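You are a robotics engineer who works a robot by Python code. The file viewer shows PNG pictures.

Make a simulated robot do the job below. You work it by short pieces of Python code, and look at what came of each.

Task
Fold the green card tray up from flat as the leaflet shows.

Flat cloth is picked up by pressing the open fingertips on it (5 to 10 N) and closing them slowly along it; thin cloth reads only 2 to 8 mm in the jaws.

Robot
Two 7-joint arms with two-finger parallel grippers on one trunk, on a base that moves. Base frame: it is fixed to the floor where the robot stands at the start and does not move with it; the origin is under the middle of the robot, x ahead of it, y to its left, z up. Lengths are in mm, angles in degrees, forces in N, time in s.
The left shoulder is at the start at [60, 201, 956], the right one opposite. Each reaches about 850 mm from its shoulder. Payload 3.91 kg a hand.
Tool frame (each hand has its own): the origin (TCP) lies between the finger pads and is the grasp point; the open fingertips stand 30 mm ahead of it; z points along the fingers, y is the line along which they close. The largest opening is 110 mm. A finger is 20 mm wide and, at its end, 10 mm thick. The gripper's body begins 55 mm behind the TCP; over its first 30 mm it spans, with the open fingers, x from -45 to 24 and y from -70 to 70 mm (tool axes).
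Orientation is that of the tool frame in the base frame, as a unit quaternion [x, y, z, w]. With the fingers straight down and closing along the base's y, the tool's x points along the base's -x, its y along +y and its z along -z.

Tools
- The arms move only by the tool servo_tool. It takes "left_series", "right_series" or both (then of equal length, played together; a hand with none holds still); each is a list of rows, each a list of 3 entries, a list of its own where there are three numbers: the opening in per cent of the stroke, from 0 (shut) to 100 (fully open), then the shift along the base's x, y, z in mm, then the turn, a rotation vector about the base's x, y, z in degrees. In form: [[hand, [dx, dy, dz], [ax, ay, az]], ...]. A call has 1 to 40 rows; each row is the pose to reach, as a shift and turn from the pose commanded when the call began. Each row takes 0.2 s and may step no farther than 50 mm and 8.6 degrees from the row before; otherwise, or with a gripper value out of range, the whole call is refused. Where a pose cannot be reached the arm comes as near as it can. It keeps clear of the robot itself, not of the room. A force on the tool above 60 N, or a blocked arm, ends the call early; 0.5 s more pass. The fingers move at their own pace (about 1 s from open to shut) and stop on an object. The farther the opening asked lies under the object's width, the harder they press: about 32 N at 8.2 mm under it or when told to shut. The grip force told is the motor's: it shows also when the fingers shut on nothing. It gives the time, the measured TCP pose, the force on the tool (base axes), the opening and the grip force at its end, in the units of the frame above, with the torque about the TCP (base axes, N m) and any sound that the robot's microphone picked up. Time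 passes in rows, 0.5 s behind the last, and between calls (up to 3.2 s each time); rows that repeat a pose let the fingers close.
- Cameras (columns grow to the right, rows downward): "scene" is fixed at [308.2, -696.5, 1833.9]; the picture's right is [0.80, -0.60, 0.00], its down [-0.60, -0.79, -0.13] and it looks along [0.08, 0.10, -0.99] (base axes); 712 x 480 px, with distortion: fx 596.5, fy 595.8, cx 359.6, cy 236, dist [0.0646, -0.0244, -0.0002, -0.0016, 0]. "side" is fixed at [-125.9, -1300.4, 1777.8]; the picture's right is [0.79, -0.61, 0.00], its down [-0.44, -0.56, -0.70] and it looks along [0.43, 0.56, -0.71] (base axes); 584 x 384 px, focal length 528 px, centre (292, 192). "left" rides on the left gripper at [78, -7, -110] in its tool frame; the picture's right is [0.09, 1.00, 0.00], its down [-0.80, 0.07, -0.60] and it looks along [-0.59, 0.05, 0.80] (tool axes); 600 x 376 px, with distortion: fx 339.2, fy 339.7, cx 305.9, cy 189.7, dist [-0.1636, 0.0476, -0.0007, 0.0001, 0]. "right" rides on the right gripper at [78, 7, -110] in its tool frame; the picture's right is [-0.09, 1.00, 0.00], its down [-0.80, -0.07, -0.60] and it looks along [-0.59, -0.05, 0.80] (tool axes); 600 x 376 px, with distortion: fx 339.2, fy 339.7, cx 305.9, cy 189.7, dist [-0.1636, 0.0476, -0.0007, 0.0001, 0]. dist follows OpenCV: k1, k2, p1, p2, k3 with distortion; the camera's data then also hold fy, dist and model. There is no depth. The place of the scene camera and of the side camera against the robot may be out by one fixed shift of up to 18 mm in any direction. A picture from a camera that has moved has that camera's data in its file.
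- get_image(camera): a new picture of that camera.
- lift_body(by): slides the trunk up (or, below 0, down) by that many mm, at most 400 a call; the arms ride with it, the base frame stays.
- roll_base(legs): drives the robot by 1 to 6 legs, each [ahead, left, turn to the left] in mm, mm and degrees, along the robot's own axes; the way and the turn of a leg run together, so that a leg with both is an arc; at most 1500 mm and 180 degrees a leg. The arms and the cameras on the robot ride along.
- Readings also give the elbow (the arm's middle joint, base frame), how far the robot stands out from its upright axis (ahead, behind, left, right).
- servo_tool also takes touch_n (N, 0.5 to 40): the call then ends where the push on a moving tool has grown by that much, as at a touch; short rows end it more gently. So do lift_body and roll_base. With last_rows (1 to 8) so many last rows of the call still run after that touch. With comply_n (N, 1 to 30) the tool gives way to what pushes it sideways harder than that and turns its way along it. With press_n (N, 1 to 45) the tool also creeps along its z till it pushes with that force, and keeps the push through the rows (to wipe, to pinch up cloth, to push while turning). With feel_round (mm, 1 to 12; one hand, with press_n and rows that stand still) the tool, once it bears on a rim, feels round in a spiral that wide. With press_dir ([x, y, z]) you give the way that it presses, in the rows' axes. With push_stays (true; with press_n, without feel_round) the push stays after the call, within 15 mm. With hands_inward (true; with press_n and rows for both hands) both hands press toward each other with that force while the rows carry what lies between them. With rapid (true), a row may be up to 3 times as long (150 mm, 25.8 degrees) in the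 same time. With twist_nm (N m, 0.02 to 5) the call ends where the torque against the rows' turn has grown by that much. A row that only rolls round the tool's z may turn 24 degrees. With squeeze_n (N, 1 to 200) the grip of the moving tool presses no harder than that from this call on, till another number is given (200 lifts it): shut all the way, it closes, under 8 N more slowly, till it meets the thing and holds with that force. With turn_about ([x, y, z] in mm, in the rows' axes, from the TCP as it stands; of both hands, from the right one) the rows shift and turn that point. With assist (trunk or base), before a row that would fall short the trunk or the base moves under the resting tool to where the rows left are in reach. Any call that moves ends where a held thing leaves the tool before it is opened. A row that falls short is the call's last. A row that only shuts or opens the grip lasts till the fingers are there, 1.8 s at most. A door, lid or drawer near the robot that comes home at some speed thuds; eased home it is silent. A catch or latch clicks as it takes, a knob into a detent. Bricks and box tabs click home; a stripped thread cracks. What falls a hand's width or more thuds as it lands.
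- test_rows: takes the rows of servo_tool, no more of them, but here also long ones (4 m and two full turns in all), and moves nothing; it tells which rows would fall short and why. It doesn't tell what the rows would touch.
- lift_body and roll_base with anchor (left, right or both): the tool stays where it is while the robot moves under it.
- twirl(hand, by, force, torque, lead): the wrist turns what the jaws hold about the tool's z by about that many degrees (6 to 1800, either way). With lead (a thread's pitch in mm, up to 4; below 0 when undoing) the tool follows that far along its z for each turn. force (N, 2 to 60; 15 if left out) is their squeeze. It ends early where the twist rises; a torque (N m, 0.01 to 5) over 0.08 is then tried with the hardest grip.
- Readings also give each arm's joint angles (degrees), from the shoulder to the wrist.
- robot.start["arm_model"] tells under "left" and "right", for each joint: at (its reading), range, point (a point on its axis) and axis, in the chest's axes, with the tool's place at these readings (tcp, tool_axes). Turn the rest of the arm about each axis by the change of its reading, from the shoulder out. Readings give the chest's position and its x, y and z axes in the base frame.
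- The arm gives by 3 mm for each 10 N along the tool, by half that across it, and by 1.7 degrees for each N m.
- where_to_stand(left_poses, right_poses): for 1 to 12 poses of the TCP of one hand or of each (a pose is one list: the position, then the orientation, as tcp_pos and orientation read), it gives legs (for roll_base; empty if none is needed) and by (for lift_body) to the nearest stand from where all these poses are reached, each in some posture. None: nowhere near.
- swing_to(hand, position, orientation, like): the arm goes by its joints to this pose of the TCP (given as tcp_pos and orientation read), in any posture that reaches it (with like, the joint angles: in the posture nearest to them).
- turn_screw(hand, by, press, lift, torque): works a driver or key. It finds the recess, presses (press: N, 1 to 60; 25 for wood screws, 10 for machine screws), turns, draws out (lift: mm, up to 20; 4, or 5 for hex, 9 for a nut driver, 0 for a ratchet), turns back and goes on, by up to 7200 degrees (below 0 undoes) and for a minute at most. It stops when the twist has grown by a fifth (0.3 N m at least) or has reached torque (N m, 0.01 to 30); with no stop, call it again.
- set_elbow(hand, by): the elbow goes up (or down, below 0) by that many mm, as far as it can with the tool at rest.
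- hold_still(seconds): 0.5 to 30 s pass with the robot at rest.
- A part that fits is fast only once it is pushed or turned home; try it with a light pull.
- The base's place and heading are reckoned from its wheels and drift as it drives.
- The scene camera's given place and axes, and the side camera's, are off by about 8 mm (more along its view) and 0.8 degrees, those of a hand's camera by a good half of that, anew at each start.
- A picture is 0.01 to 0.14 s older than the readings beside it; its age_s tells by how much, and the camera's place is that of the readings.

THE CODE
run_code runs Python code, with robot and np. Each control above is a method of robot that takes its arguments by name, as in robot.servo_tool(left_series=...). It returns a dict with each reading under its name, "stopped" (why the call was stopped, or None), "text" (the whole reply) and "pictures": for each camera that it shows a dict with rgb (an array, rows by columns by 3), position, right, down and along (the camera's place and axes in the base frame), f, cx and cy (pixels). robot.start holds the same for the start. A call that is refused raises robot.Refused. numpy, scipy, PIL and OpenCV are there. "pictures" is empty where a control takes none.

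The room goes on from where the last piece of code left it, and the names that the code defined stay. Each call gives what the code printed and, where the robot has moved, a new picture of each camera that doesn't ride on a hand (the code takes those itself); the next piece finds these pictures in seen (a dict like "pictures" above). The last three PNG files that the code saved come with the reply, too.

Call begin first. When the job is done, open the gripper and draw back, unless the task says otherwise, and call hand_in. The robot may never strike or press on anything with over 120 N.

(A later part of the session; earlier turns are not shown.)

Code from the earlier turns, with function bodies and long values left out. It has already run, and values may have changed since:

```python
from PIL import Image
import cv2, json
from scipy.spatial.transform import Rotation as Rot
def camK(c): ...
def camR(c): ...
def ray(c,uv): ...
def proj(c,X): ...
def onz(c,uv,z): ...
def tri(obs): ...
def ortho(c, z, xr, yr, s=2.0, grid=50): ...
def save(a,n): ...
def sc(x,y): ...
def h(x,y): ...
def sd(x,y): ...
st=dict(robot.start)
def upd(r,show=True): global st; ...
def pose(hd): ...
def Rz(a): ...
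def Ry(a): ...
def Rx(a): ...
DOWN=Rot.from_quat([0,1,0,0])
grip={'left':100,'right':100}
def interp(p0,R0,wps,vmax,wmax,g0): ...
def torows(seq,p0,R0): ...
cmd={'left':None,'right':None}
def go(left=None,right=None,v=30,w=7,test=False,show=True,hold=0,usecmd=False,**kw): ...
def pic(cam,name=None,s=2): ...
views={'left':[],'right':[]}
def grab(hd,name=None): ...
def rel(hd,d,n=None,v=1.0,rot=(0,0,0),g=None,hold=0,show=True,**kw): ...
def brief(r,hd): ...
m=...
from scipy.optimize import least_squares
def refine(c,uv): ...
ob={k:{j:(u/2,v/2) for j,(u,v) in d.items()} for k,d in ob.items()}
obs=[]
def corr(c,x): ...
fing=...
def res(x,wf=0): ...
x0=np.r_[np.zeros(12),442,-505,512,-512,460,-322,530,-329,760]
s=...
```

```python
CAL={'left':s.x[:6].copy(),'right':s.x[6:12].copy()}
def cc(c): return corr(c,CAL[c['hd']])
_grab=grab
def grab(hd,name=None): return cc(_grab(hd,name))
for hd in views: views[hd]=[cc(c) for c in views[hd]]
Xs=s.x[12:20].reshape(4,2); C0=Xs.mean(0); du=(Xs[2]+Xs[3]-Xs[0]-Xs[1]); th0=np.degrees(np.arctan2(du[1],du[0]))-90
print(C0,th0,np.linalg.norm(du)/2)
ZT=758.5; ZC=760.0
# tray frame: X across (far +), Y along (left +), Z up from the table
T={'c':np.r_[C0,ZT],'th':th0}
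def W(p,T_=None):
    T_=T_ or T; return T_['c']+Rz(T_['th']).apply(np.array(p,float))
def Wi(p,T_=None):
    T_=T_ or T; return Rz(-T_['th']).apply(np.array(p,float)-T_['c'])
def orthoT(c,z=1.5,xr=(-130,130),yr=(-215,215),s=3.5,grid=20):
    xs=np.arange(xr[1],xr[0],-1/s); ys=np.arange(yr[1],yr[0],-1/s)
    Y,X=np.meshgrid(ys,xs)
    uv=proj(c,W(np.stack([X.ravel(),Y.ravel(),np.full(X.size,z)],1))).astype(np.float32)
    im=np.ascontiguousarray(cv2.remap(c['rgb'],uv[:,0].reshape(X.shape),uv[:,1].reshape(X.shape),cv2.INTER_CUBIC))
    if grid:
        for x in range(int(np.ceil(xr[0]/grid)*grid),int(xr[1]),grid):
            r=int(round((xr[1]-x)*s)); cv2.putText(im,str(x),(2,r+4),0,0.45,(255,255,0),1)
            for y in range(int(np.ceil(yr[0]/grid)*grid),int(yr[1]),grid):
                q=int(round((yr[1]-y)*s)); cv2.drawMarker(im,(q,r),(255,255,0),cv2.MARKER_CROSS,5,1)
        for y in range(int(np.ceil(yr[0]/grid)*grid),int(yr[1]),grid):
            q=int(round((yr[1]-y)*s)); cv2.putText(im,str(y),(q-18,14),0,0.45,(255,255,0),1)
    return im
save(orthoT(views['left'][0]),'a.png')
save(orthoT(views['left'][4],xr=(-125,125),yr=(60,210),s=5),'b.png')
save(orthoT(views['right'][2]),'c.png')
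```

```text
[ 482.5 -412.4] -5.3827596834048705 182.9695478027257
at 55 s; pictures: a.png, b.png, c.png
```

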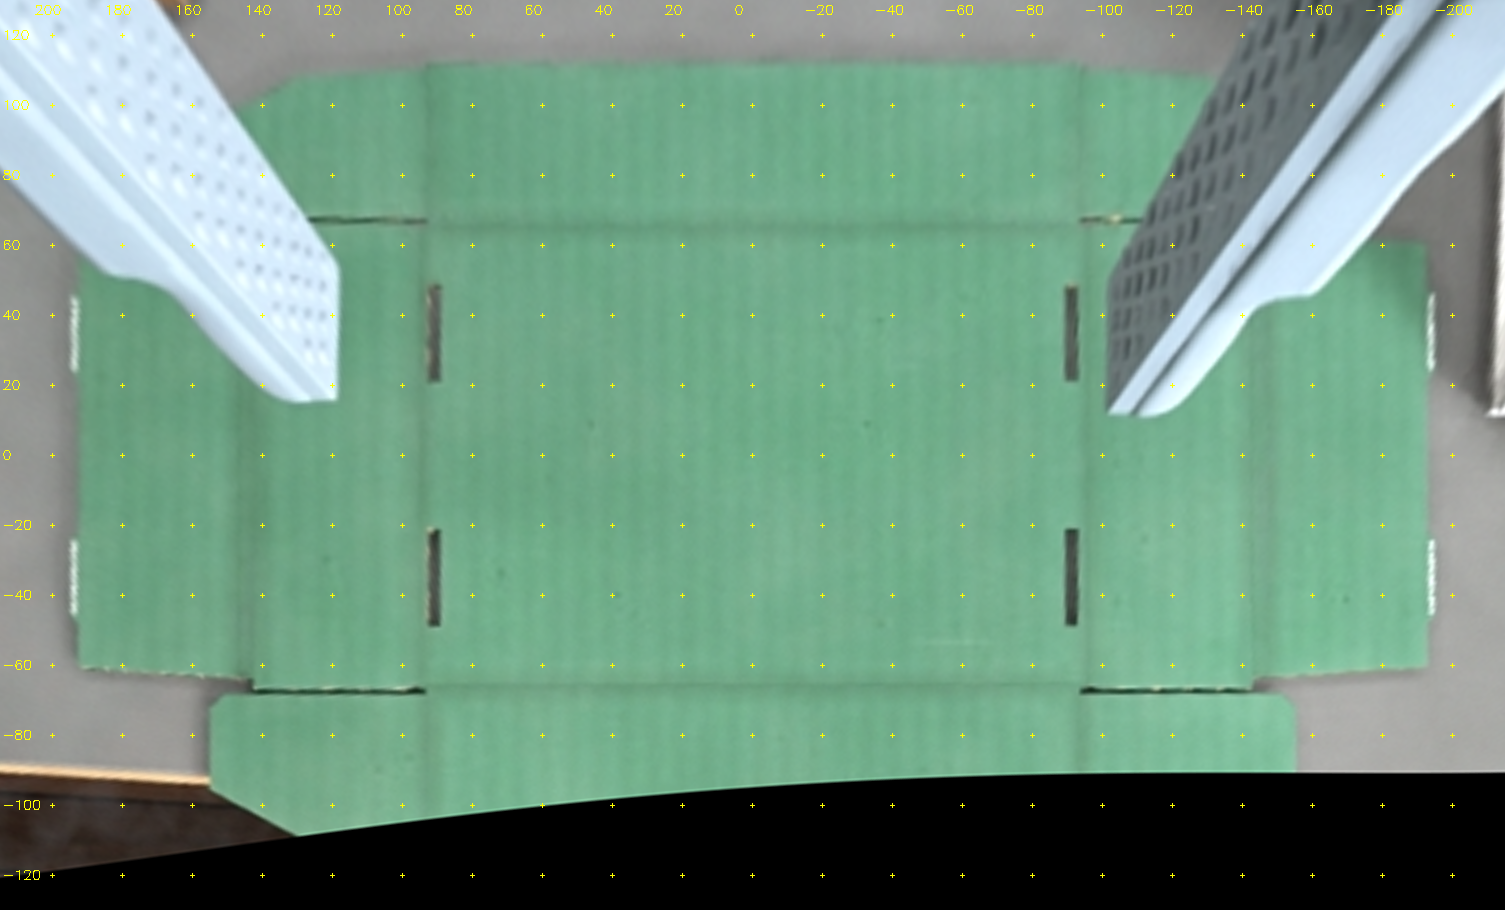

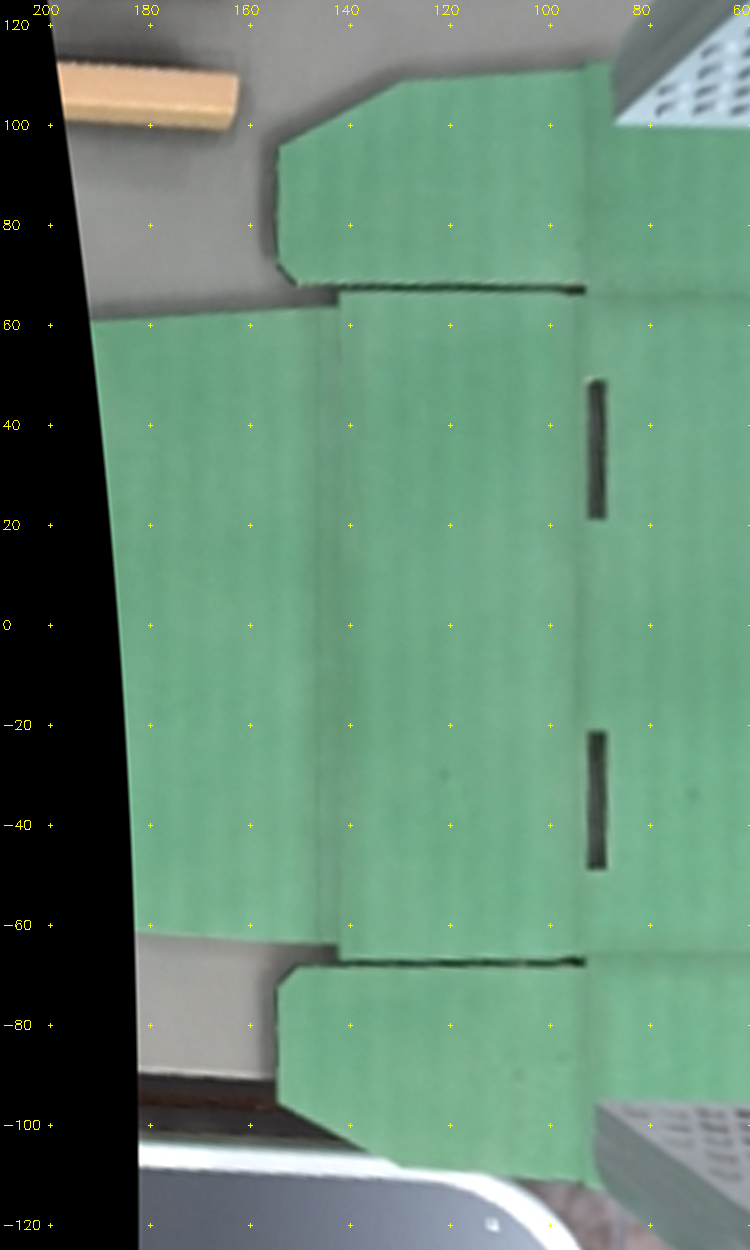

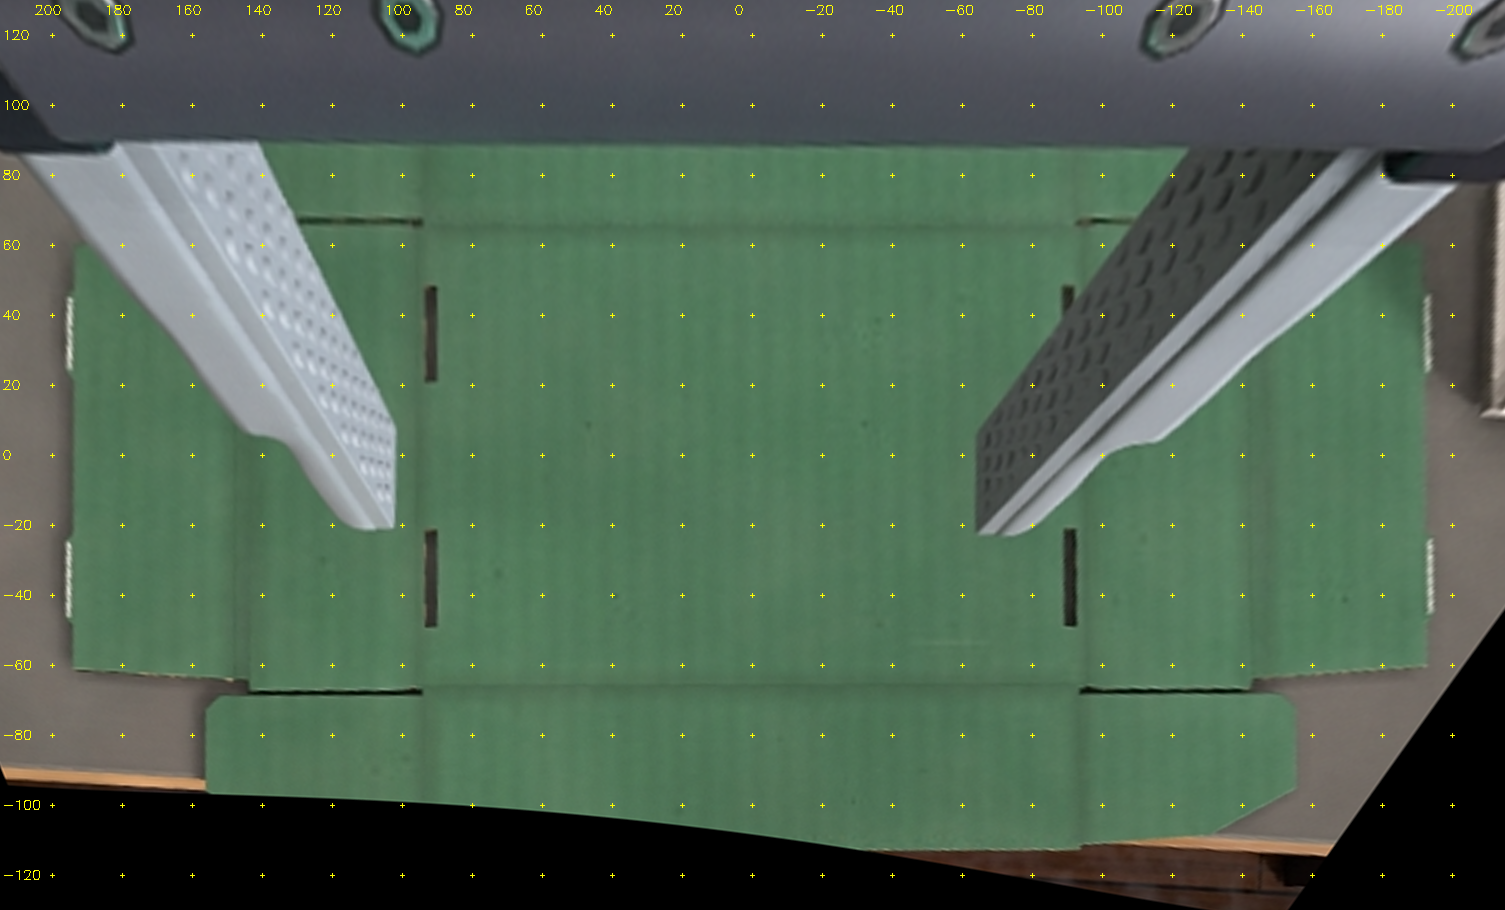

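```python
def getbase(hd,blend):
    m=pose(hd)
    if cmd[hd] is None: return m
    c=cmd[hd]; rv=(m[1]*c[1].inv()).as_rotvec()
    return (c[0]+blend*(m[0]-c[0]), Rot.from_rotvec(rv*blend)*c[1])
def go(left=None,right=None,v=30,w=7,test=False,show=True,hold=0,blend=0.4,**kw):
    seqs={};base={}
    for hd,wp in(('left',left),('right',right)):
        if wp is None: continue
        base[hd]=getbase(hd,blend)
        seqs[hd]=interp(*base[hd],wp,v,w,grip[hd])
    n=max(len(s) for s in seqs.values())+hold
    for hd in seqs: seqs[hd]+= [seqs[hd][-1]]*(n-len(seqs[hd]))
    if test:
        idx=np.unique(np.linspace(0,n-1,min(n,40)).round().astype(int))
        r=robot.test_rows(**{hd+'_series':torows([s[i] for i in idx],*base[hd]) for hd,s in seqs.items()}); print('TEST',r['text']); return r
    for i in range(0,n,40):
        a={hd+'_series':torows(s[i:i+40],*base[hd]) for hd,s in seqs.items()}
        r=upd(robot.servo_tool(**a,**kw),False)
        for hd,s in seqs.items():
            e=s[i:i+40][-1]; base[hd]=(e[0],e[1]); grip[hd]=e[2]; cmd[hd]=None if (r.get('stopped') or 'press_n' in kw) else base[hd]
            err=np.linalg.norm(pose(hd)[0]-e[0]); aerr=np.degrees((pose(hd)[1]*e[1].inv()).magnitude())
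            if show or r.get('stopped') or err>5 or aerr>2:
                brief(r,hd); print('    err',Rz(-T['th']).apply(pose(hd)[0]-e[0]),'aerr %.1f'%aerr,'tip(T)',Wi(tip(hd)),'q',st[hd+'_joint angles'])
        if r.get('stopped'): break
    return r
def tip(hd,pt=(0,0,30)):
    p,R=pose(hd); return p+R.apply(pt)
def OR(yaw,tilt,roll=0):
    # yaw in the tray frame; tilt>0: fingers lean forward (away from the camera side)
    return Rz(T['th']+yaw)*Ry(-tilt)*Rx(roll)*DOWN
def at(pT,R,pt=(0,0,30),g=None):
    return (W(pT)-R.apply(pt),R,g)
go(right=[([330,-520,980],Rz(-8)*DOWN)],show=True)
RH=OR(-90,30)
print(RH.apply([0,0,1]),RH.apply([1,0,0]))
HP=(10,0,30)  # lowest edge of the tilted fingertips
go(left=[at([0,90,130],RH,HP,35),at([0,55,20],RH,HP,35)],test=True)
go(left=[at([0,90,130],RH,HP,35),at([0,55,20],RH,HP,35)],hold=2)
c=grab('left','a.png')
```

```text
right t 57.2 [327.3, -520.5, 979.5] F [0.1, 0.2, -0.8] M [-0.01, -0.02, 0.01] op 110.0 | 
    err [-2.6 -0.8 -0.5] aerr 0.1 tip(T) [-144.5 -122.2  191. ] q [0.5, 12.2, 19.8, 102.0, -23.9, 74.8, 26.9]
[-0.  -0.5 -0.9] [ 0.1  0.9 -0.5]
TEST every row is in reach
left t 60.5 [487.7, -353.1, 809.4] F [-0.2, -0.4, -0.1] M [0.03, -0.02, 0.0] op 38.7 | 
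    err [-0.4 -1.8 -0.1] aerr 0.2 tip(T) [-0.4 44.4 25. ] q [-0.7, 50.4, 16.2, 86.0, -4.4, 41.3, -73.3]
at 61 s; pictures: scene, side, a.png
```

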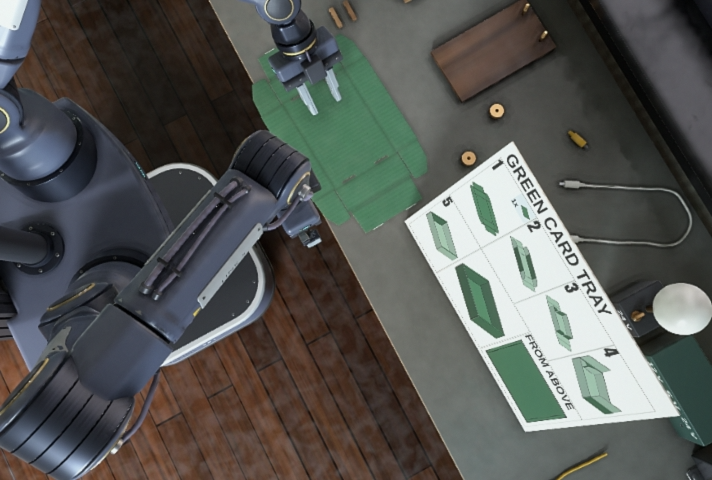

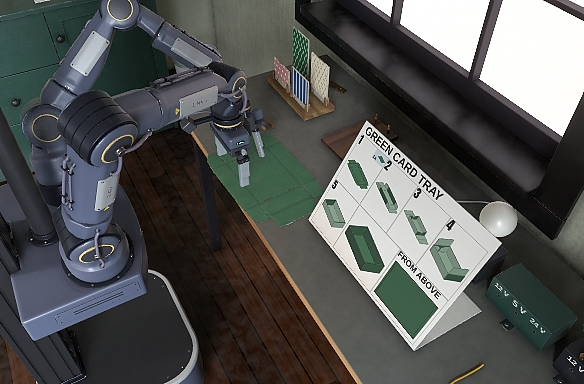

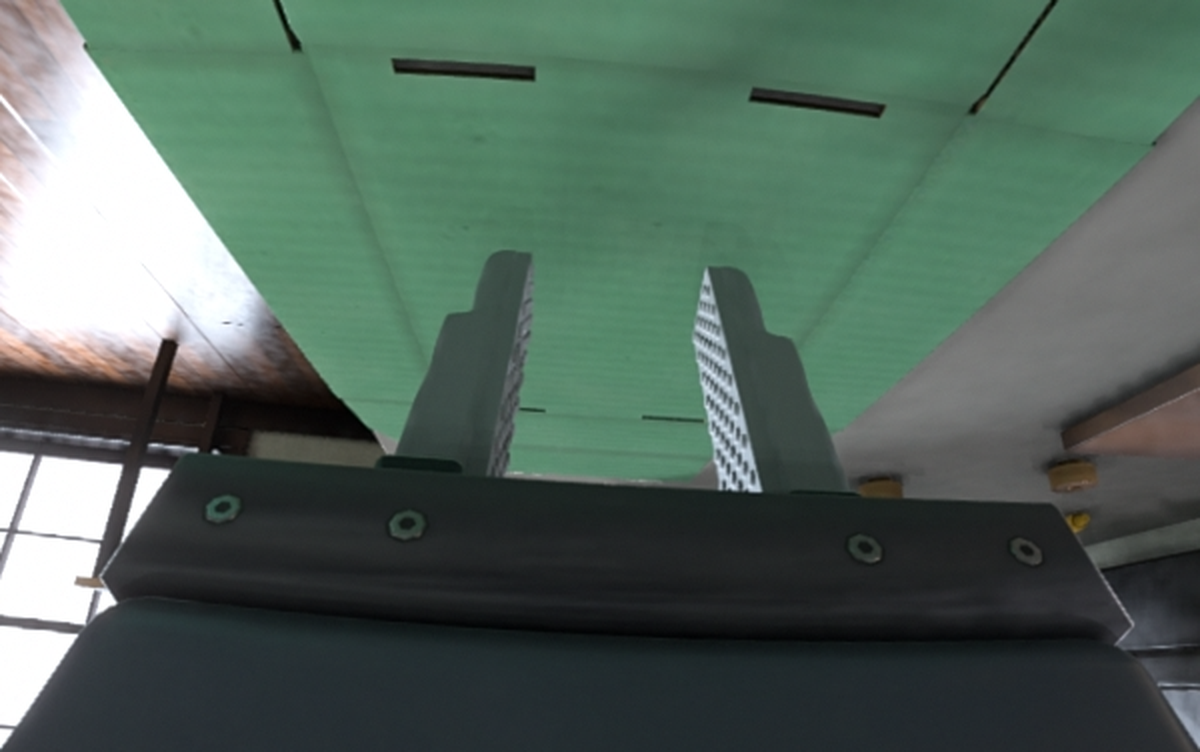

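```python
def tv(v): return Rz(T['th']).apply(np.array(v,float))
go(left=[at([0,5,9],RH,HP,45)],hold=2)
rel('left',[0,0,-12],touch_n=4)
rel('left',[0,0,-1.5],hold=4)
print(Wi(tip('left',HP)))
cA=grab('left')
rel('left',tv([-12,4,0]),v=2,hold=3)
print(Wi(tip('left',HP)))
cB=grab('left')
save(np.vstack([cA['rgb'],cB['rgb']]),'a.png')
```

```text
left t 61.4 [483.1, -402.3, 798.6] F [0.8, -1.0, 0.3] M [0.01, -0.02, -0.01] op 49.9 | 
    err [-0.4 -1.3  0.1] aerr 0.3 tip(T) [-0.5 -4.9 14.1] q [-6.6, 55.3, 15.2, 82.0, -5.2, 39.8, -68.9]
left t 63.4 [485.2, -401.1, 794.5] F [0.8, 0.5, 0.2] M [-0.04, 0.03, 0.01] op 49.9 | stopped in row 7 (left hand): the force on the tool changed by as much as was asked; the commanded pose now lies on the row's line, as far along as the tool got
left t 64.7 [484.9, -400.9, 794.3] F [0.4, -1.2, 3.5] M [-0.05, -0.02, 0.01] op 49.8 | 
[1.3 5.2 4.8]
left t 66.8 [474.6, -397.6, 792.6] F [1.2, -1.6, 4.3] M [-0.06, 0.01, 0.03] op 49.7 | 
[-9.3  7.5  3.1]
at 67 s; pictures: scene, side, a.png
```

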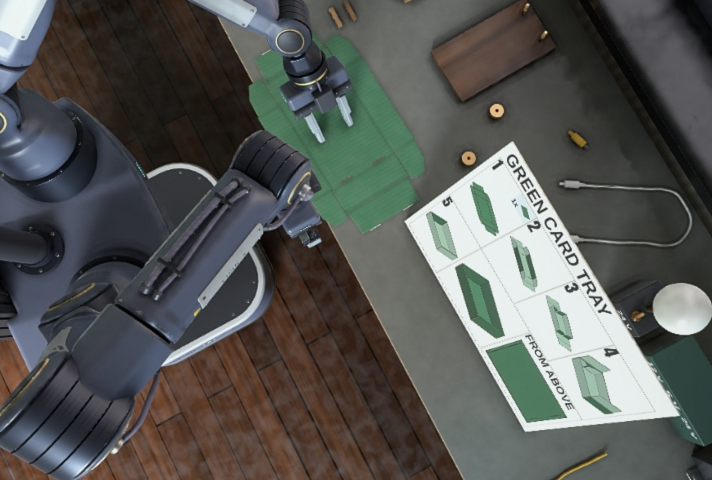

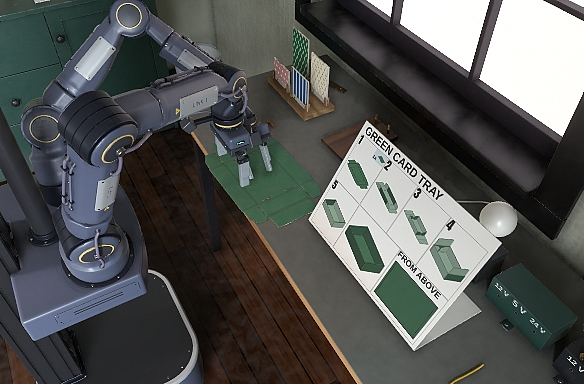

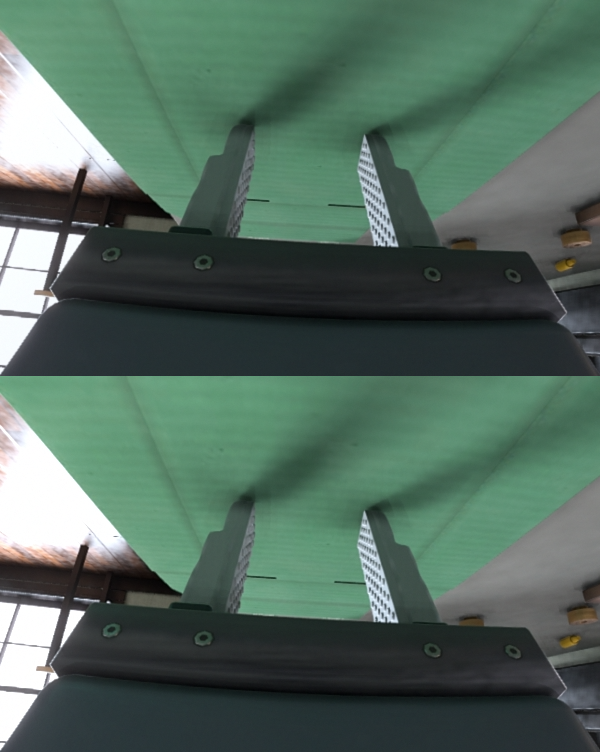

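```python
rel('left',tv([-16,3,0]),v=2,rot=(0,0,-3.3),hold=3)
rel('left',[0,0,15],v=8)
go(left=[at([-28,60,22],OR(-93,30),HP,30)],hold=2)
cA=grab('left','a.png')
```

```text
left t 69.3 [456.7, -392.9, 793.5] F [1.0, -1.0, 2.9] M [0.06, -0.03, 0.05] op 49.8 | 
left t 70.2 [456.0, -391.6, 807.7] F [0.3, -0.7, -0.1] M [0.0, -0.01, -0.02] op 49.8 | 
left t 71.2 [465.5, -346.2, 810.1] F [-0.7, -0.1, -1.2] M [-0.02, -0.01, -0.05] op 33.1 | 
    err [ 4.5 -2.  -1.4] aerr 0.1 tip(T) [-24.   49.3  25.6] q [0.8, 48.2, 17.9, 90.7, -5.4, 40.6, -74.9]
at 71 s; pictures: scene, side, a.png
```

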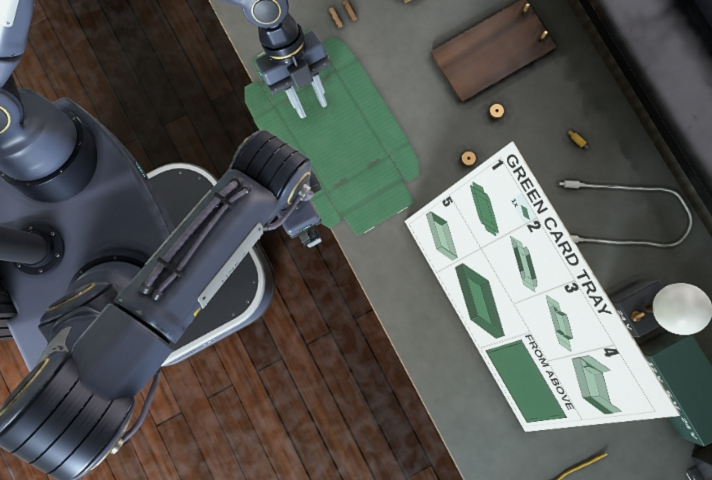

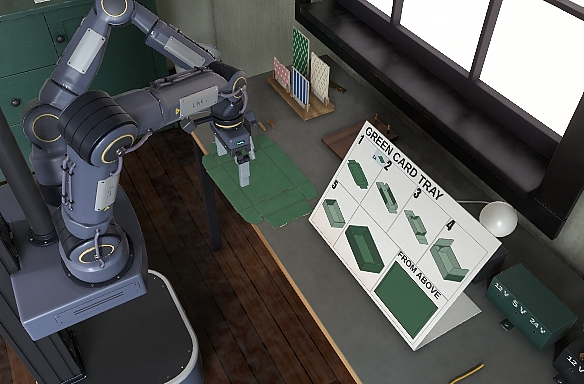

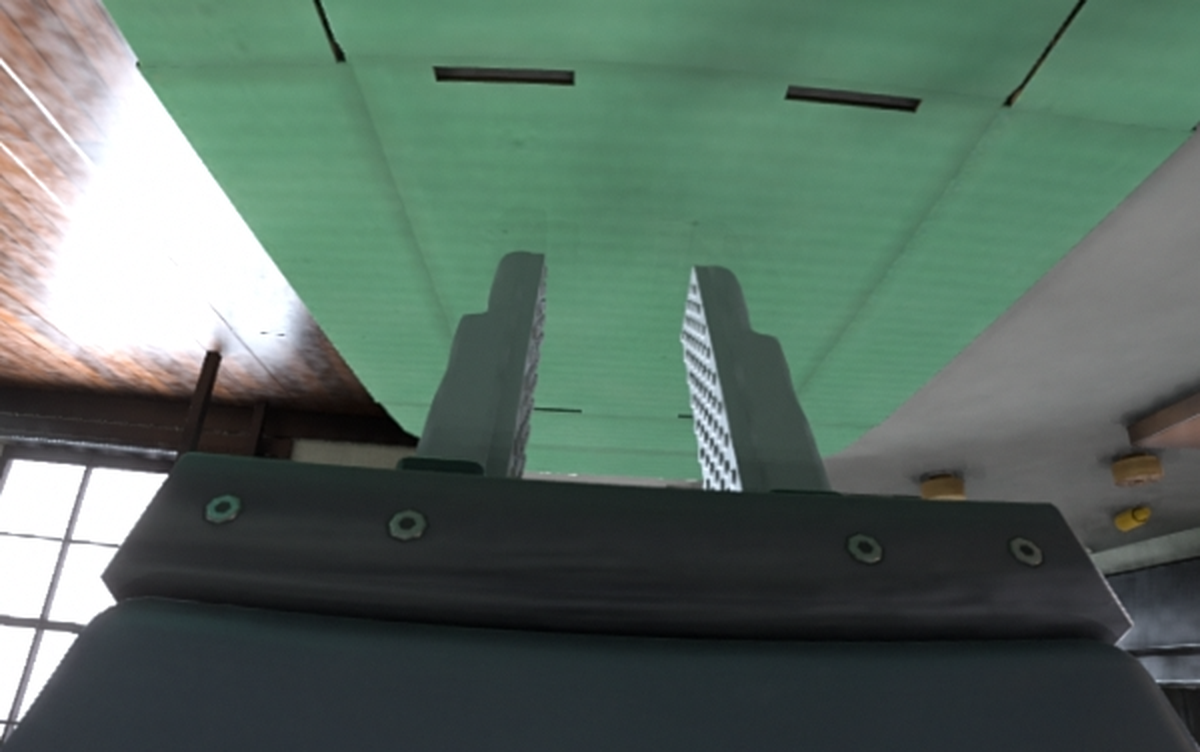

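```python
A={k:0. for k in 'N F NL NR FL FR L R L1 L2 R1 R2'.split()}
HZ=1.0
def wallpt(k,r,y,A_=None,off=0):
    a=np.radians((A_ or A)[k]); s=-1 if k=='N' else 1
    return np.array([s*(66+r*np.cos(a)+off*np.sin(a)),y,HZ+r*np.sin(a)-off*np.cos(a)])
def earpt(k,r,l,A_=None,off=0):
    A_=A_ or A; e=np.radians(A_[k]); sy=1 if k[1]=='L' else -1
    return wallpt(k[0],r,sy*(93.5+l*np.cos(e)+off*np.sin(e)),A_,off=-l*np.sin(e)+off*np.cos(e))
def endpt(k,x,d,A_=None):
    A_=A_ or A; sy=1 if k=='L' else -1; a=np.radians(A_[k]); p=np.array([95.,HZ]); u=lambda a:np.array([np.cos(a),np.sin(a)])
    p=p+min(d,47.5)*u(a); a+=np.radians(A_[k+'1'])
    p=p+np.clip(d-47.5,0,4.5)*u(a); a+=np.radians(A_[k+'2'])
    p=p+max(d-52,0)*u(a)
    return np.array([x,sy*p[0],p[1]])
def polys(A_=None):
    P_=[[(66,95,1.5),(66,-95,1.5),(-66,-95,1.5),(-66,95,1.5)]]
    for sx in(1,-1):
        for sy in(1,-1): P_.append([(sx*21.5,sy*89.3,1.5),(sx*48.5,sy*89.3,1.5),(sx*48.5,sy*92.8,1.5),(sx*21.5,sy*92.8,1.5)])
    for k in 'NF':
        P_.append([wallpt(k,0,93.5,A_),wallpt(k,46.5,93.5,A_),wallpt(k,46.5,-93.5,A_),wallpt(k,0,-93.5,A_)])
        for e in 'LR': P_.append([earpt(k+e,r,l,A_) for r,l in[(2,0),(45,0),(43,37),(30,61.5),(6,61.5),(2,58)]])
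    for k in 'LR':
        P_.append([endpt(k,x,d,A_) for x,d in[(66.5,0),(66.5,47.5),(-66.5,47.5),(-66.5,0)]])
        P_.append([endpt(k,x,d,A_) for x,d in[(63.5,52),(60.5,98),(-60.5,98),(-63.5,52)]])
    return P_
def over(c,name=None,s=2,A_=None,crop=None,flip=False,draw=True):
    im=np.array(Image.fromarray(c['rgb']).resize((c['rgb'].shape[1]*s,c['rgb'].shape[0]*s),Image.LANCZOS))
    for pl in (polys(A_) if draw else []):
        pl=np.array(pl,float)
        for a,b in zip(pl,np.roll(pl,-1,0)):
            q=(proj(c,W(np.linspace(a,b,12)))+0.5)*s-0.5
            for u,v in zip(q[:-1],q[1:]):
                if min(u.min(),v.min())>-3000 and max(u.max(),v.max())<8000: cv2.line(im,tuple((u*8).round().astype(int)),tuple((v*8).round().astype(int)),(255,0,255),1,cv2.LINE_AA,3)
    if crop: im=im[crop[1]*s:crop[3]*s,crop[0]*s:crop[2]*s]
    if flip: im=im[::-1,::-1]
    if name: save(np.ascontiguousarray(im),name)
    return im
def fit(obs,keys=(),posefit=True,prior=0.05):
    # obs: (camera, (u,v) at 2x, function(A)->tray point or fixed point)
    def un(x):
        T_={'c':T['c']+[x[0],x[1],0],'th':T['th']+x[2]}; A_=dict(A)
        for i,k in enumerate(keys): A_[k]=x[3+i]
        return T_,A_
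    def f(x):
        T_,A_=un(x)
        r=[proj(c,W(p(A_) if callable(p) else p,T_))[0]-h(*uv) for c,uv,p in obs]
        return np.r_[np.concatenate(r),x[:3]*(prior if posefit else 100)]
    s_=least_squares(f,np.r_[0,0,0,[A[k] for k in keys]]); T_,A_=un(s_.x)
    print('shift',Rz(-T['th']).apply([s_.x[0],s_.x[1],0])[:2],'dth %.2f'%s_.x[2],{k:round(A_[k],1) for k in keys},'res',s_.fun[:-3])
    T.update(T_);A.update(A_); print('T',T)
SL={'LN':(-35,91,1.5),'LF':(35,91,1.5),'RN':(-35,-91,1.5),'RF':(35,-91,1.5)}
fit([(cA,(504,76),SL['LN']),(cA,(853,99),SL['LF']),(cA,(581,411),(-21.5,-91,1.5)),(cA,(679,416),(21.5,-91,1.5))])
over(cA,'a.png')
save(orthoT(seen['scene'],s=2.5,xr=(-150,150),yr=(-260,260)),'b.png')
```

```text
shift [-16.    2.2] dth -0.33 {} res [-0.4 -0.   0.5 -0.  -0.2  0.9  0.   0.8]
T {'c': array([ 466.8, -408.7,  758.5]), 'th': np.float64(-5.717412780818614)}
at 71 s; pictures: a.png, b.png
```

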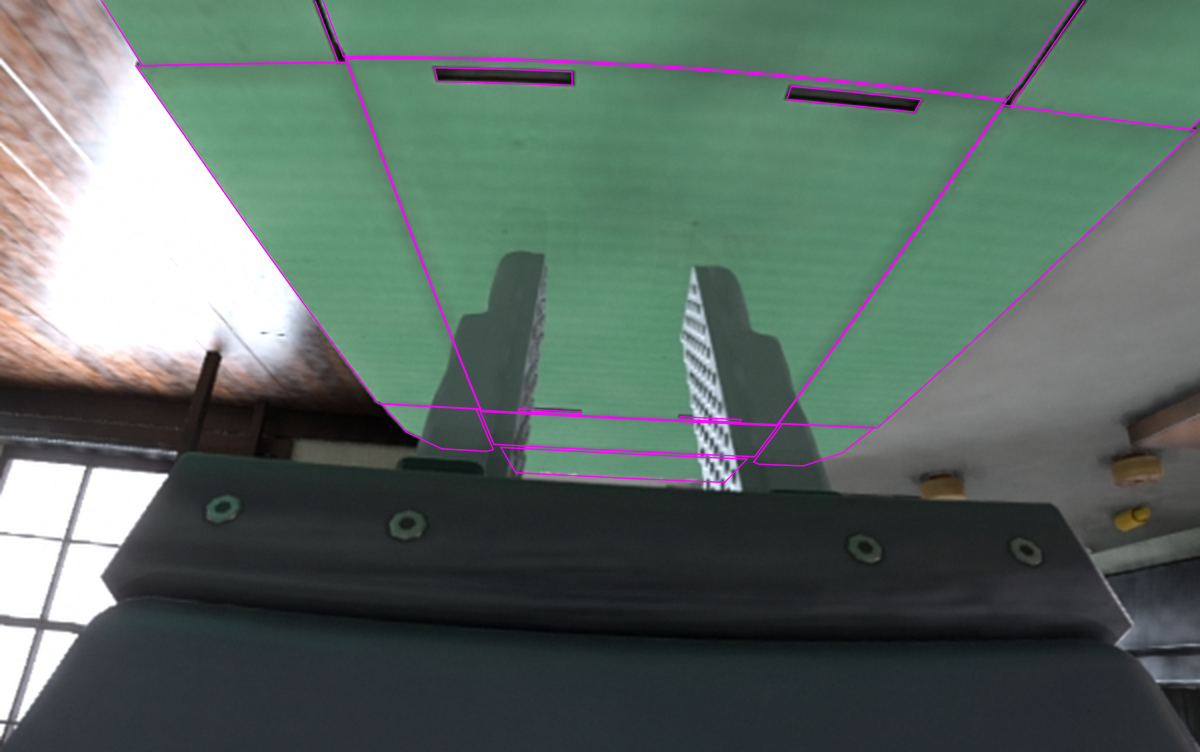

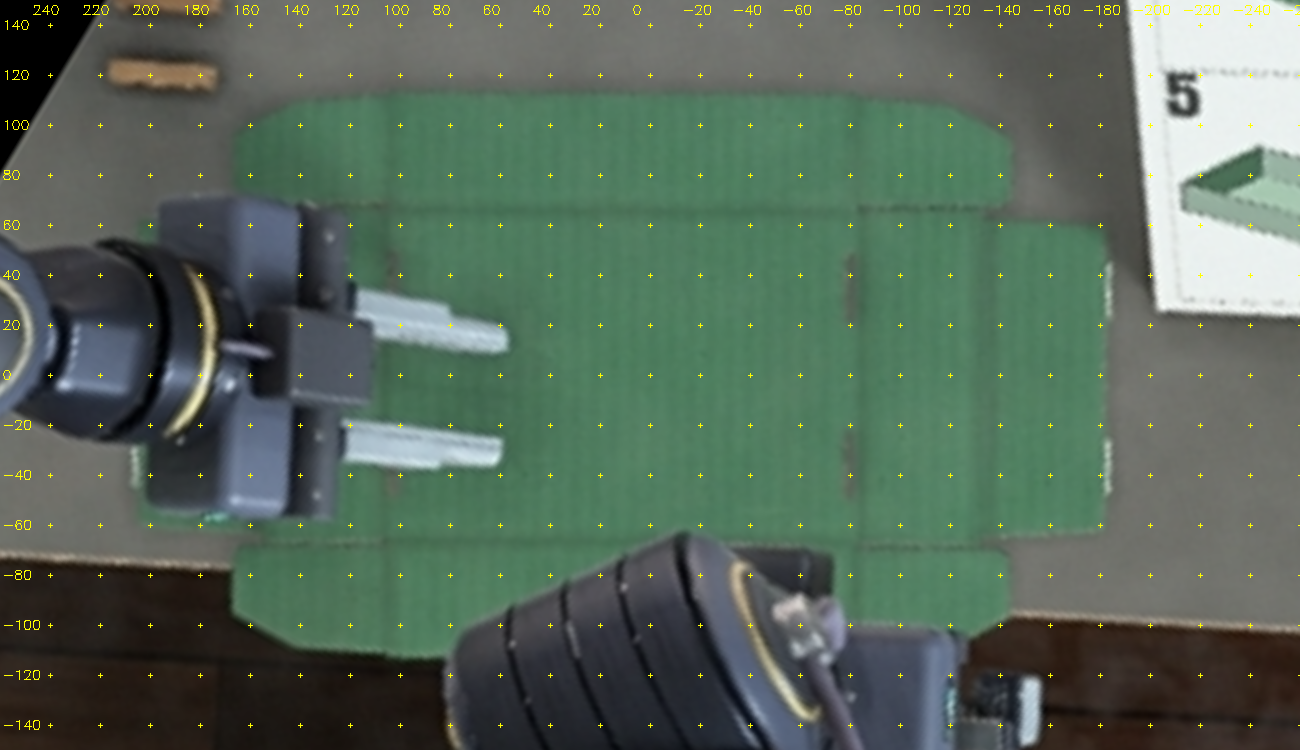

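```python
PC=(-10,0,30)  # front edge of the fingertips (side away from the camera)
RN_=OR(0,45)
def npath(th,y=-40,d=12):
    if th<=45:
        a=np.radians(th); E=np.array([-66-46.5*np.cos(a),y,46.5*np.sin(a)]); return E+d*np.array([.707,0,-.707])
    return wallpt('N',46.5-d,y,{'N':th},off=1.0)
pre=npath(0)+[-25,0,-5]
wp=[at([-170,-60,80],RN_,PC,0),at(pre,RN_,PC,0)]+[at(npath(t),RN_,PC,0) for t in range(0,131,10)]
go(right=wp,test=True)
print(pre,npath(0),npath(130))
```

```text
TEST right hand would fall short: row 7 (row 7: joint 4 at its end (1 is at the shoulder); short by 6.0 mm and 2.0 degrees; another posture of the arm reaches the last pose; with assist the robot looks for a place from which the rows are in reach)
[-129.   -40.   -13.5] [-104.   -40.    -8.5] [-44.6 -40.   28.1]
at 71 s; pictures: scene, side
```

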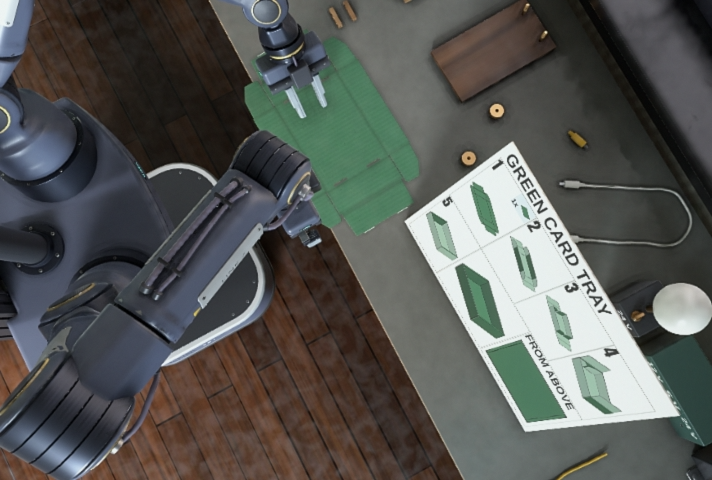

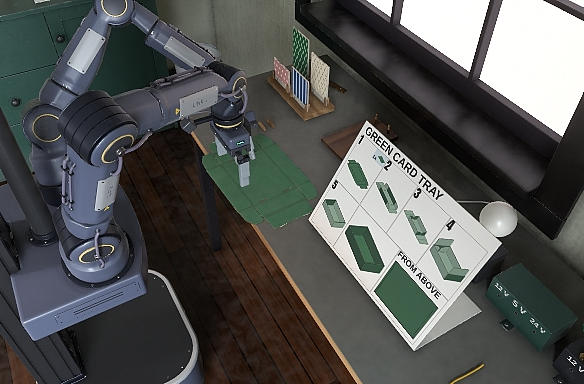

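```python
def holdat(hd,pT,R,g,push=3.0,pt=HP):
    go(**{hd:[at([pT[0],pT[1],11],R,pt,g)]},hold=2,show=False)
    rel(hd,[0,0,-14],touch_n=4,show=False)
    rel(hd,[0,0,-push],v=1.5,hold=4); print('   tip',Wi(tip(hd,pt)))
RH=OR(-90,32)
holdat('left',[5,62],RH,20,push=3.5)
wp=[at([-135,-50,70],RN_,PC,0),at(npath(0)+[-18,0,-2],RN_,PC,0)]
go(right=wp+[at(npath(t),RN_,PC,0) for t in range(0,131,10)],test=True)
go(right=wp[:1],hold=2)
cR=grab('right');over(cR,'a.png')
```

```text
left t 76.0 [479.3, -341.4, 791.9] F [-0.3, 1.6, 6.8] M [0.02, 0.01, -0.04] op 21.8 | 
   tip [ 5.9 60.8  2.7]
TEST every row is in reach
right t 77.9 [298.7, -443.1, 843.5] F [-0.4, 0.3, -0.3] M [0.02, 0.02, 0.0] op 0.3 | 
    err [-0.5 -1.   0.9] aerr 0.2 tip(T) [-142.6  -51.1   63.8] q [-16.9, 25.2, 16.8, 147.9, -121.9, 48.8, 138.2]
at 78 s; pictures: scene, side, a.png
```

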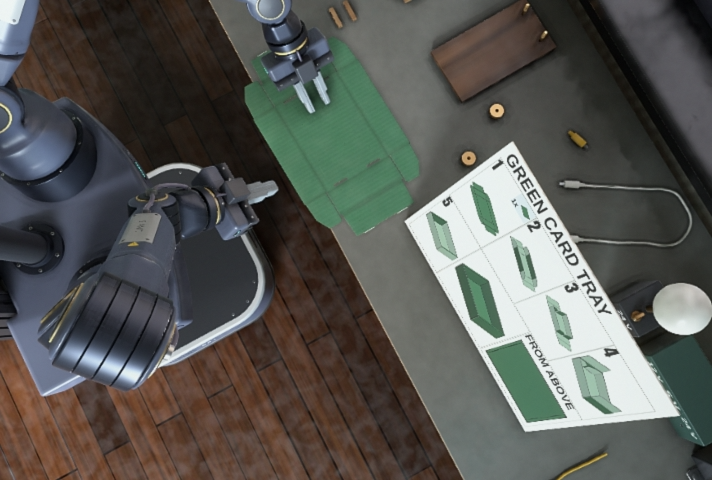

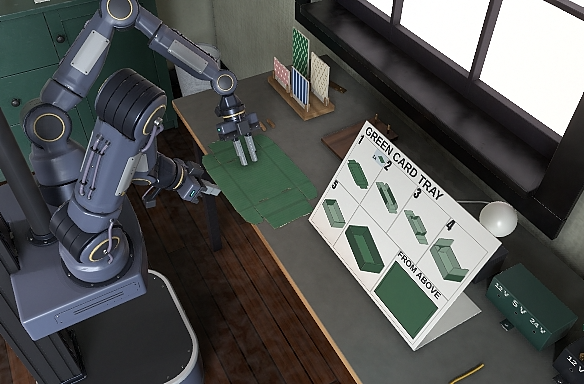

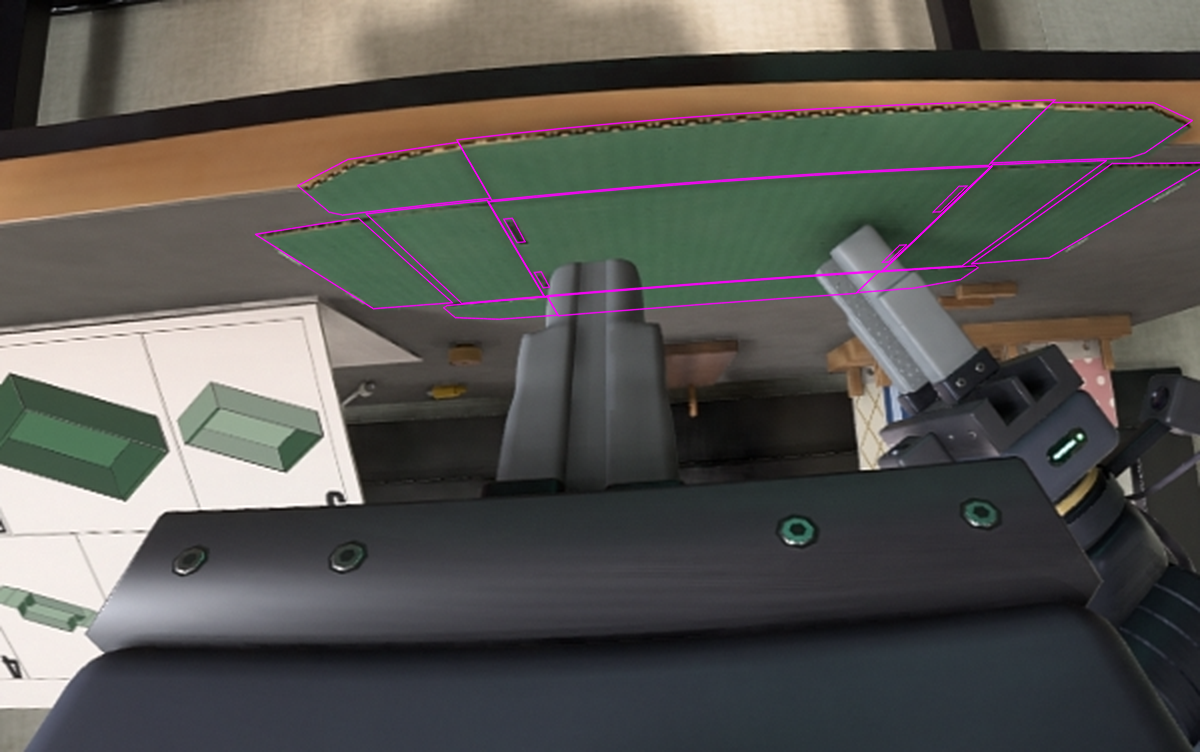

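```python
rel('left',[0,0,-1.5],hold=2)
go(right=[at(npath(0)+[-18,0,-4],RN_,PC,0)],v=20,show=False)
go(right=[at(npath(0)+[0,0,-4],RN_,PC,0)],v=10,hold=2)
go(right=[at(npath(t),RN_,PC,0) for t in range(0,46,5)],v=6,hold=5,blend=0)
A['N']=45
c1=grab('left');i1=over(c1)
go(right=[at(npath(45)+[-30,0,-25],RN_,PC,0)],v=8,hold=5,blend=0)
c2=grab('left');over(c2,'b.png');save(i1,'a.png')
print(st['left_ft_force'])
```

```text
left t 78.8 [479.3, -341.4, 791.8] F [-1.1, 2.2, 11.1] M [-0.02, 0.08, 0.01] op 21.8 | 
right t 81.1 [331.4, -435.9, 759.7] F [0.0, 0.6, 0.2] M [-0.02, 0.0, -0.05] op 0.3 | 
    err [ 0.3 -0.6 -0.5] aerr 0.2 tip(T) [-110.8  -40.7  -20. ] q [-10.6, 49.3, 12.7, 141.1, -141.8, 61.2, 150.0]
right t 84.2 [342.3, -437.4, 796.4] F [-2.5, 0.1, -0.3] M [-0.01, 0.05, -0.01] op 0.3 | 
    err [-2.3 -1.  -0.6] aerr 0.3 tip(T) [-99.8 -41.1  16.6] q [-12.4, 39.8, 13.7, 140.1, -134.2, 52.9, 143.1]
right t 86.3 [313.8, -433.9, 772.2] F [0.7, -0.1, 0.7] M [0.02, -0.02, 0.0] op 0.3 | 
    err [-1.  -0.3  0.2] aerr 0.3 tip(T) [-128.5  -40.5   -7.5] q [-13.1, 46.9, 13.5, 144.5, -139.1, 62.2, 151.4]
[1.1, -0.5, 10.3]
at 86 s; pictures: scene, side, b.png, a.png
```

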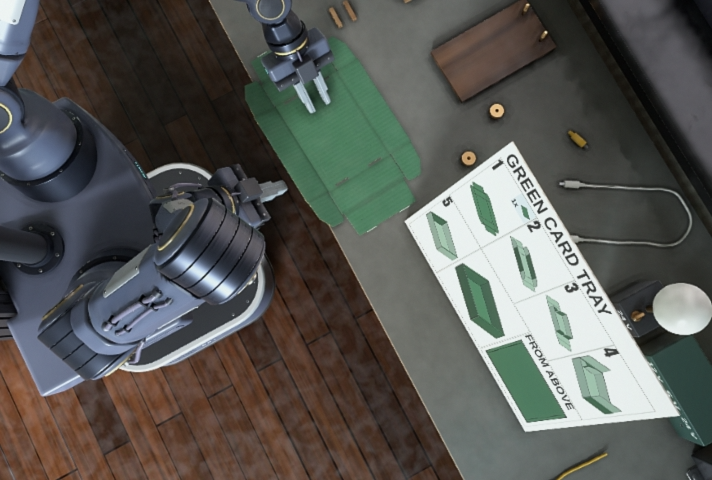

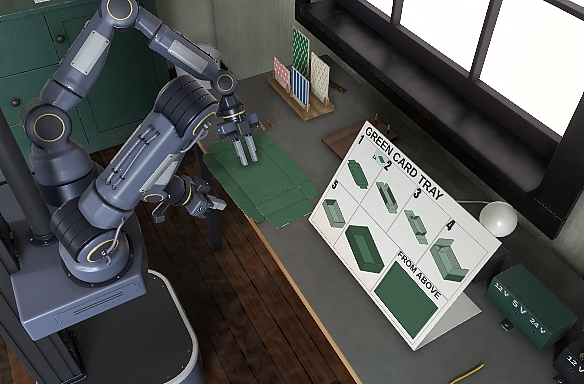

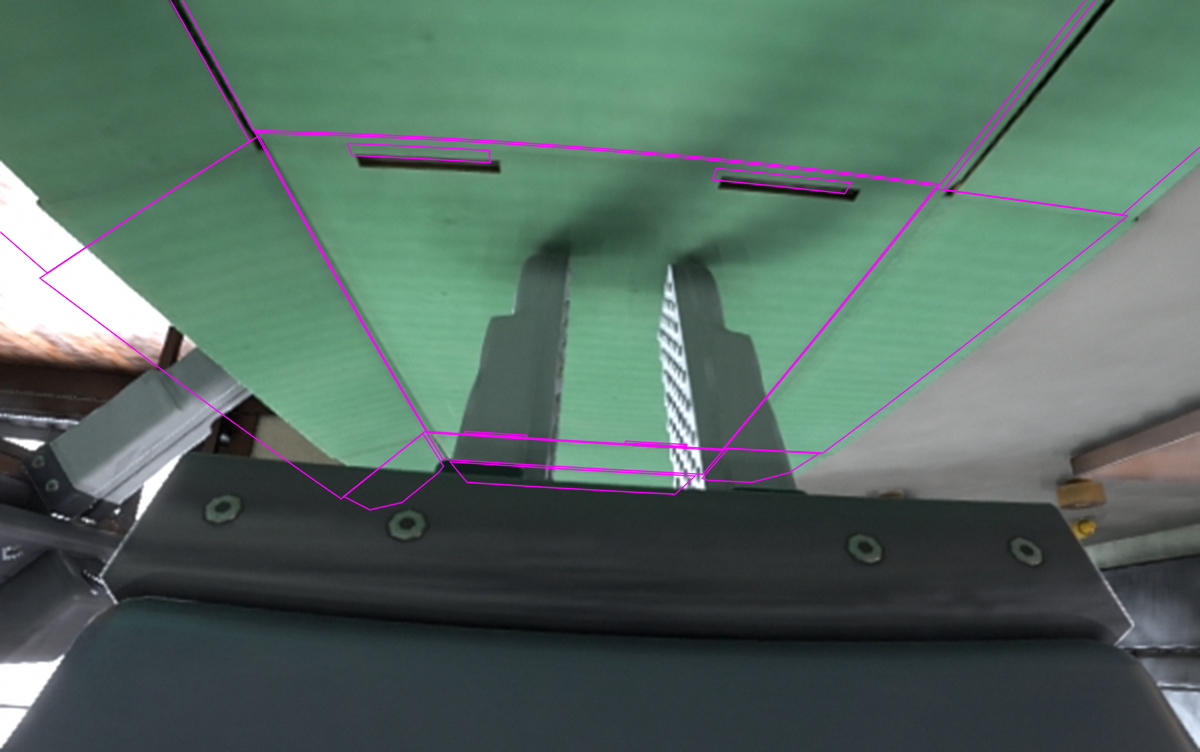

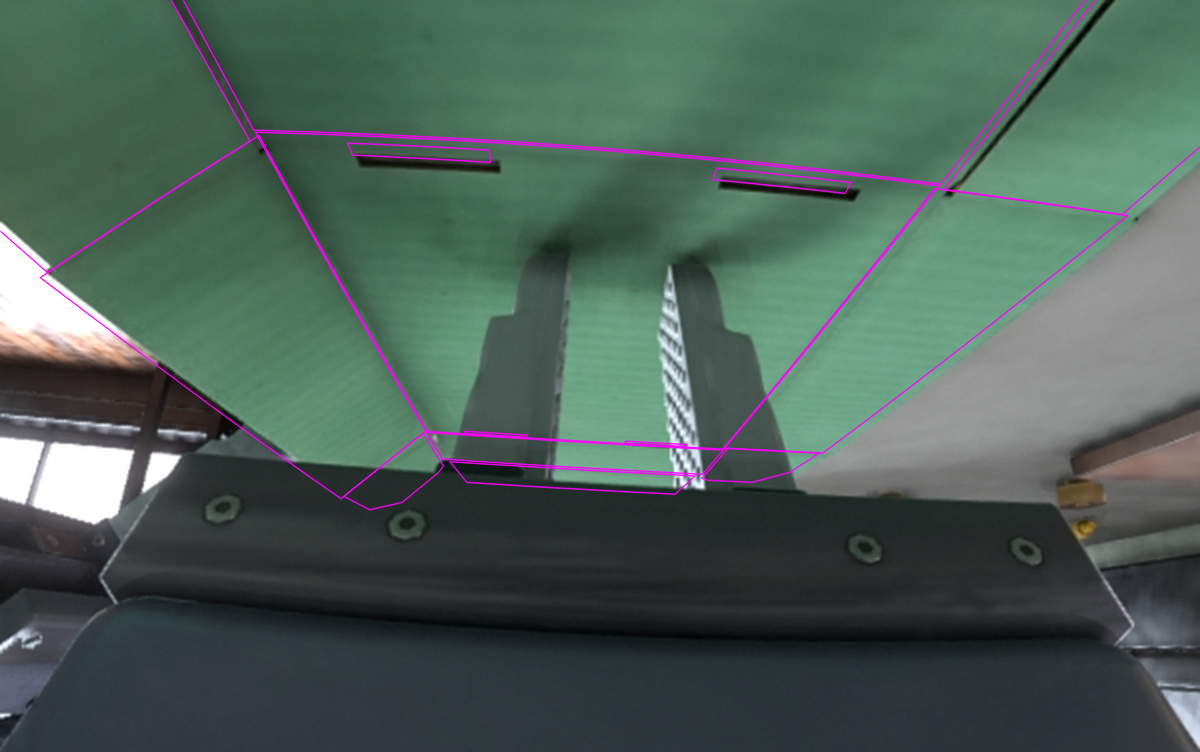

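```python
cNL=lambda A_:wallpt('N',46.5,93.5,A_)
cFL=lambda A_:wallpt('F',46.5,93.5,A_)
cNR=lambda A_:wallpt('N',46.5,-93.5,A_)
cFR=lambda A_:wallpt('F',46.5,-93.5,A_)
fit([(c1,(428,164),SL['LN']),(c1,(788,190),SL['LF']),(c1,(47,272),cNL)],['N'])
fit([(c2,(428,164),SL['LN']),(c2,(788,190),SL['LF']),(c2,(38,200),cNL)],['N'])
go(right=[at(npath(t),RN_,PC,0) for t in range(10,116,7)],v=6,hold=5,blend=0)
c1=grab('left','a.png');print(st['left_ft_force'])
go(right=[at(npath(t),RN_,PC,0) for t in range(110,50,-10)],v=8,hold=5,blend=0)
c2=grab('left','b.png')
```

```text
shift [ 1.2 -2.7] dth -0.18 {'N': np.float64(40.7)} res [ 0.5 -1.4 -1.4 -0.   1.  -0.5]
T {'c': array([ 467.7, -411.5,  758.5]), 'th': np.float64(-5.895976027048376)}
shift [ 0.5 -0. ] dth 0.24 {'N': np.float64(18.4)} res [ 0.7 -1.  -1.  -0.1  0.3  0. ]
T {'c': array([ 468.3, -411.5,  758.5]), 'th': np.float64(-5.658942282651438)}
right t 91.2 [383.7, -443.0, 805.6] F [-2.9, 0.2, 0.9] M [0.05, 0.02, 0.02] op 0.3 | 
    err [-0.4  0.3  0.3] aerr 0.3 tip(T) [-59.8 -39.8  25.9] q [-11.8, 38.1, 11.4, 133.3, -132.1, 45.8, 136.7]
[2.7, -0.5, 9.6]
right t 93.5 [352.5, -439.7, 803.2] F [-0.6, 0.0, -0.2] M [0.01, 0.02, -0.03] op 0.3 | 
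    err [-0.   0.5  0.2] aerr 0.3 tip(T) [-91.2 -39.6  23.5] q [-12.3, 38.0, 13.1, 138.7, -133.1, 50.3, 140.9]
at 94 s; pictures: scene, side, a.png, b.png
```

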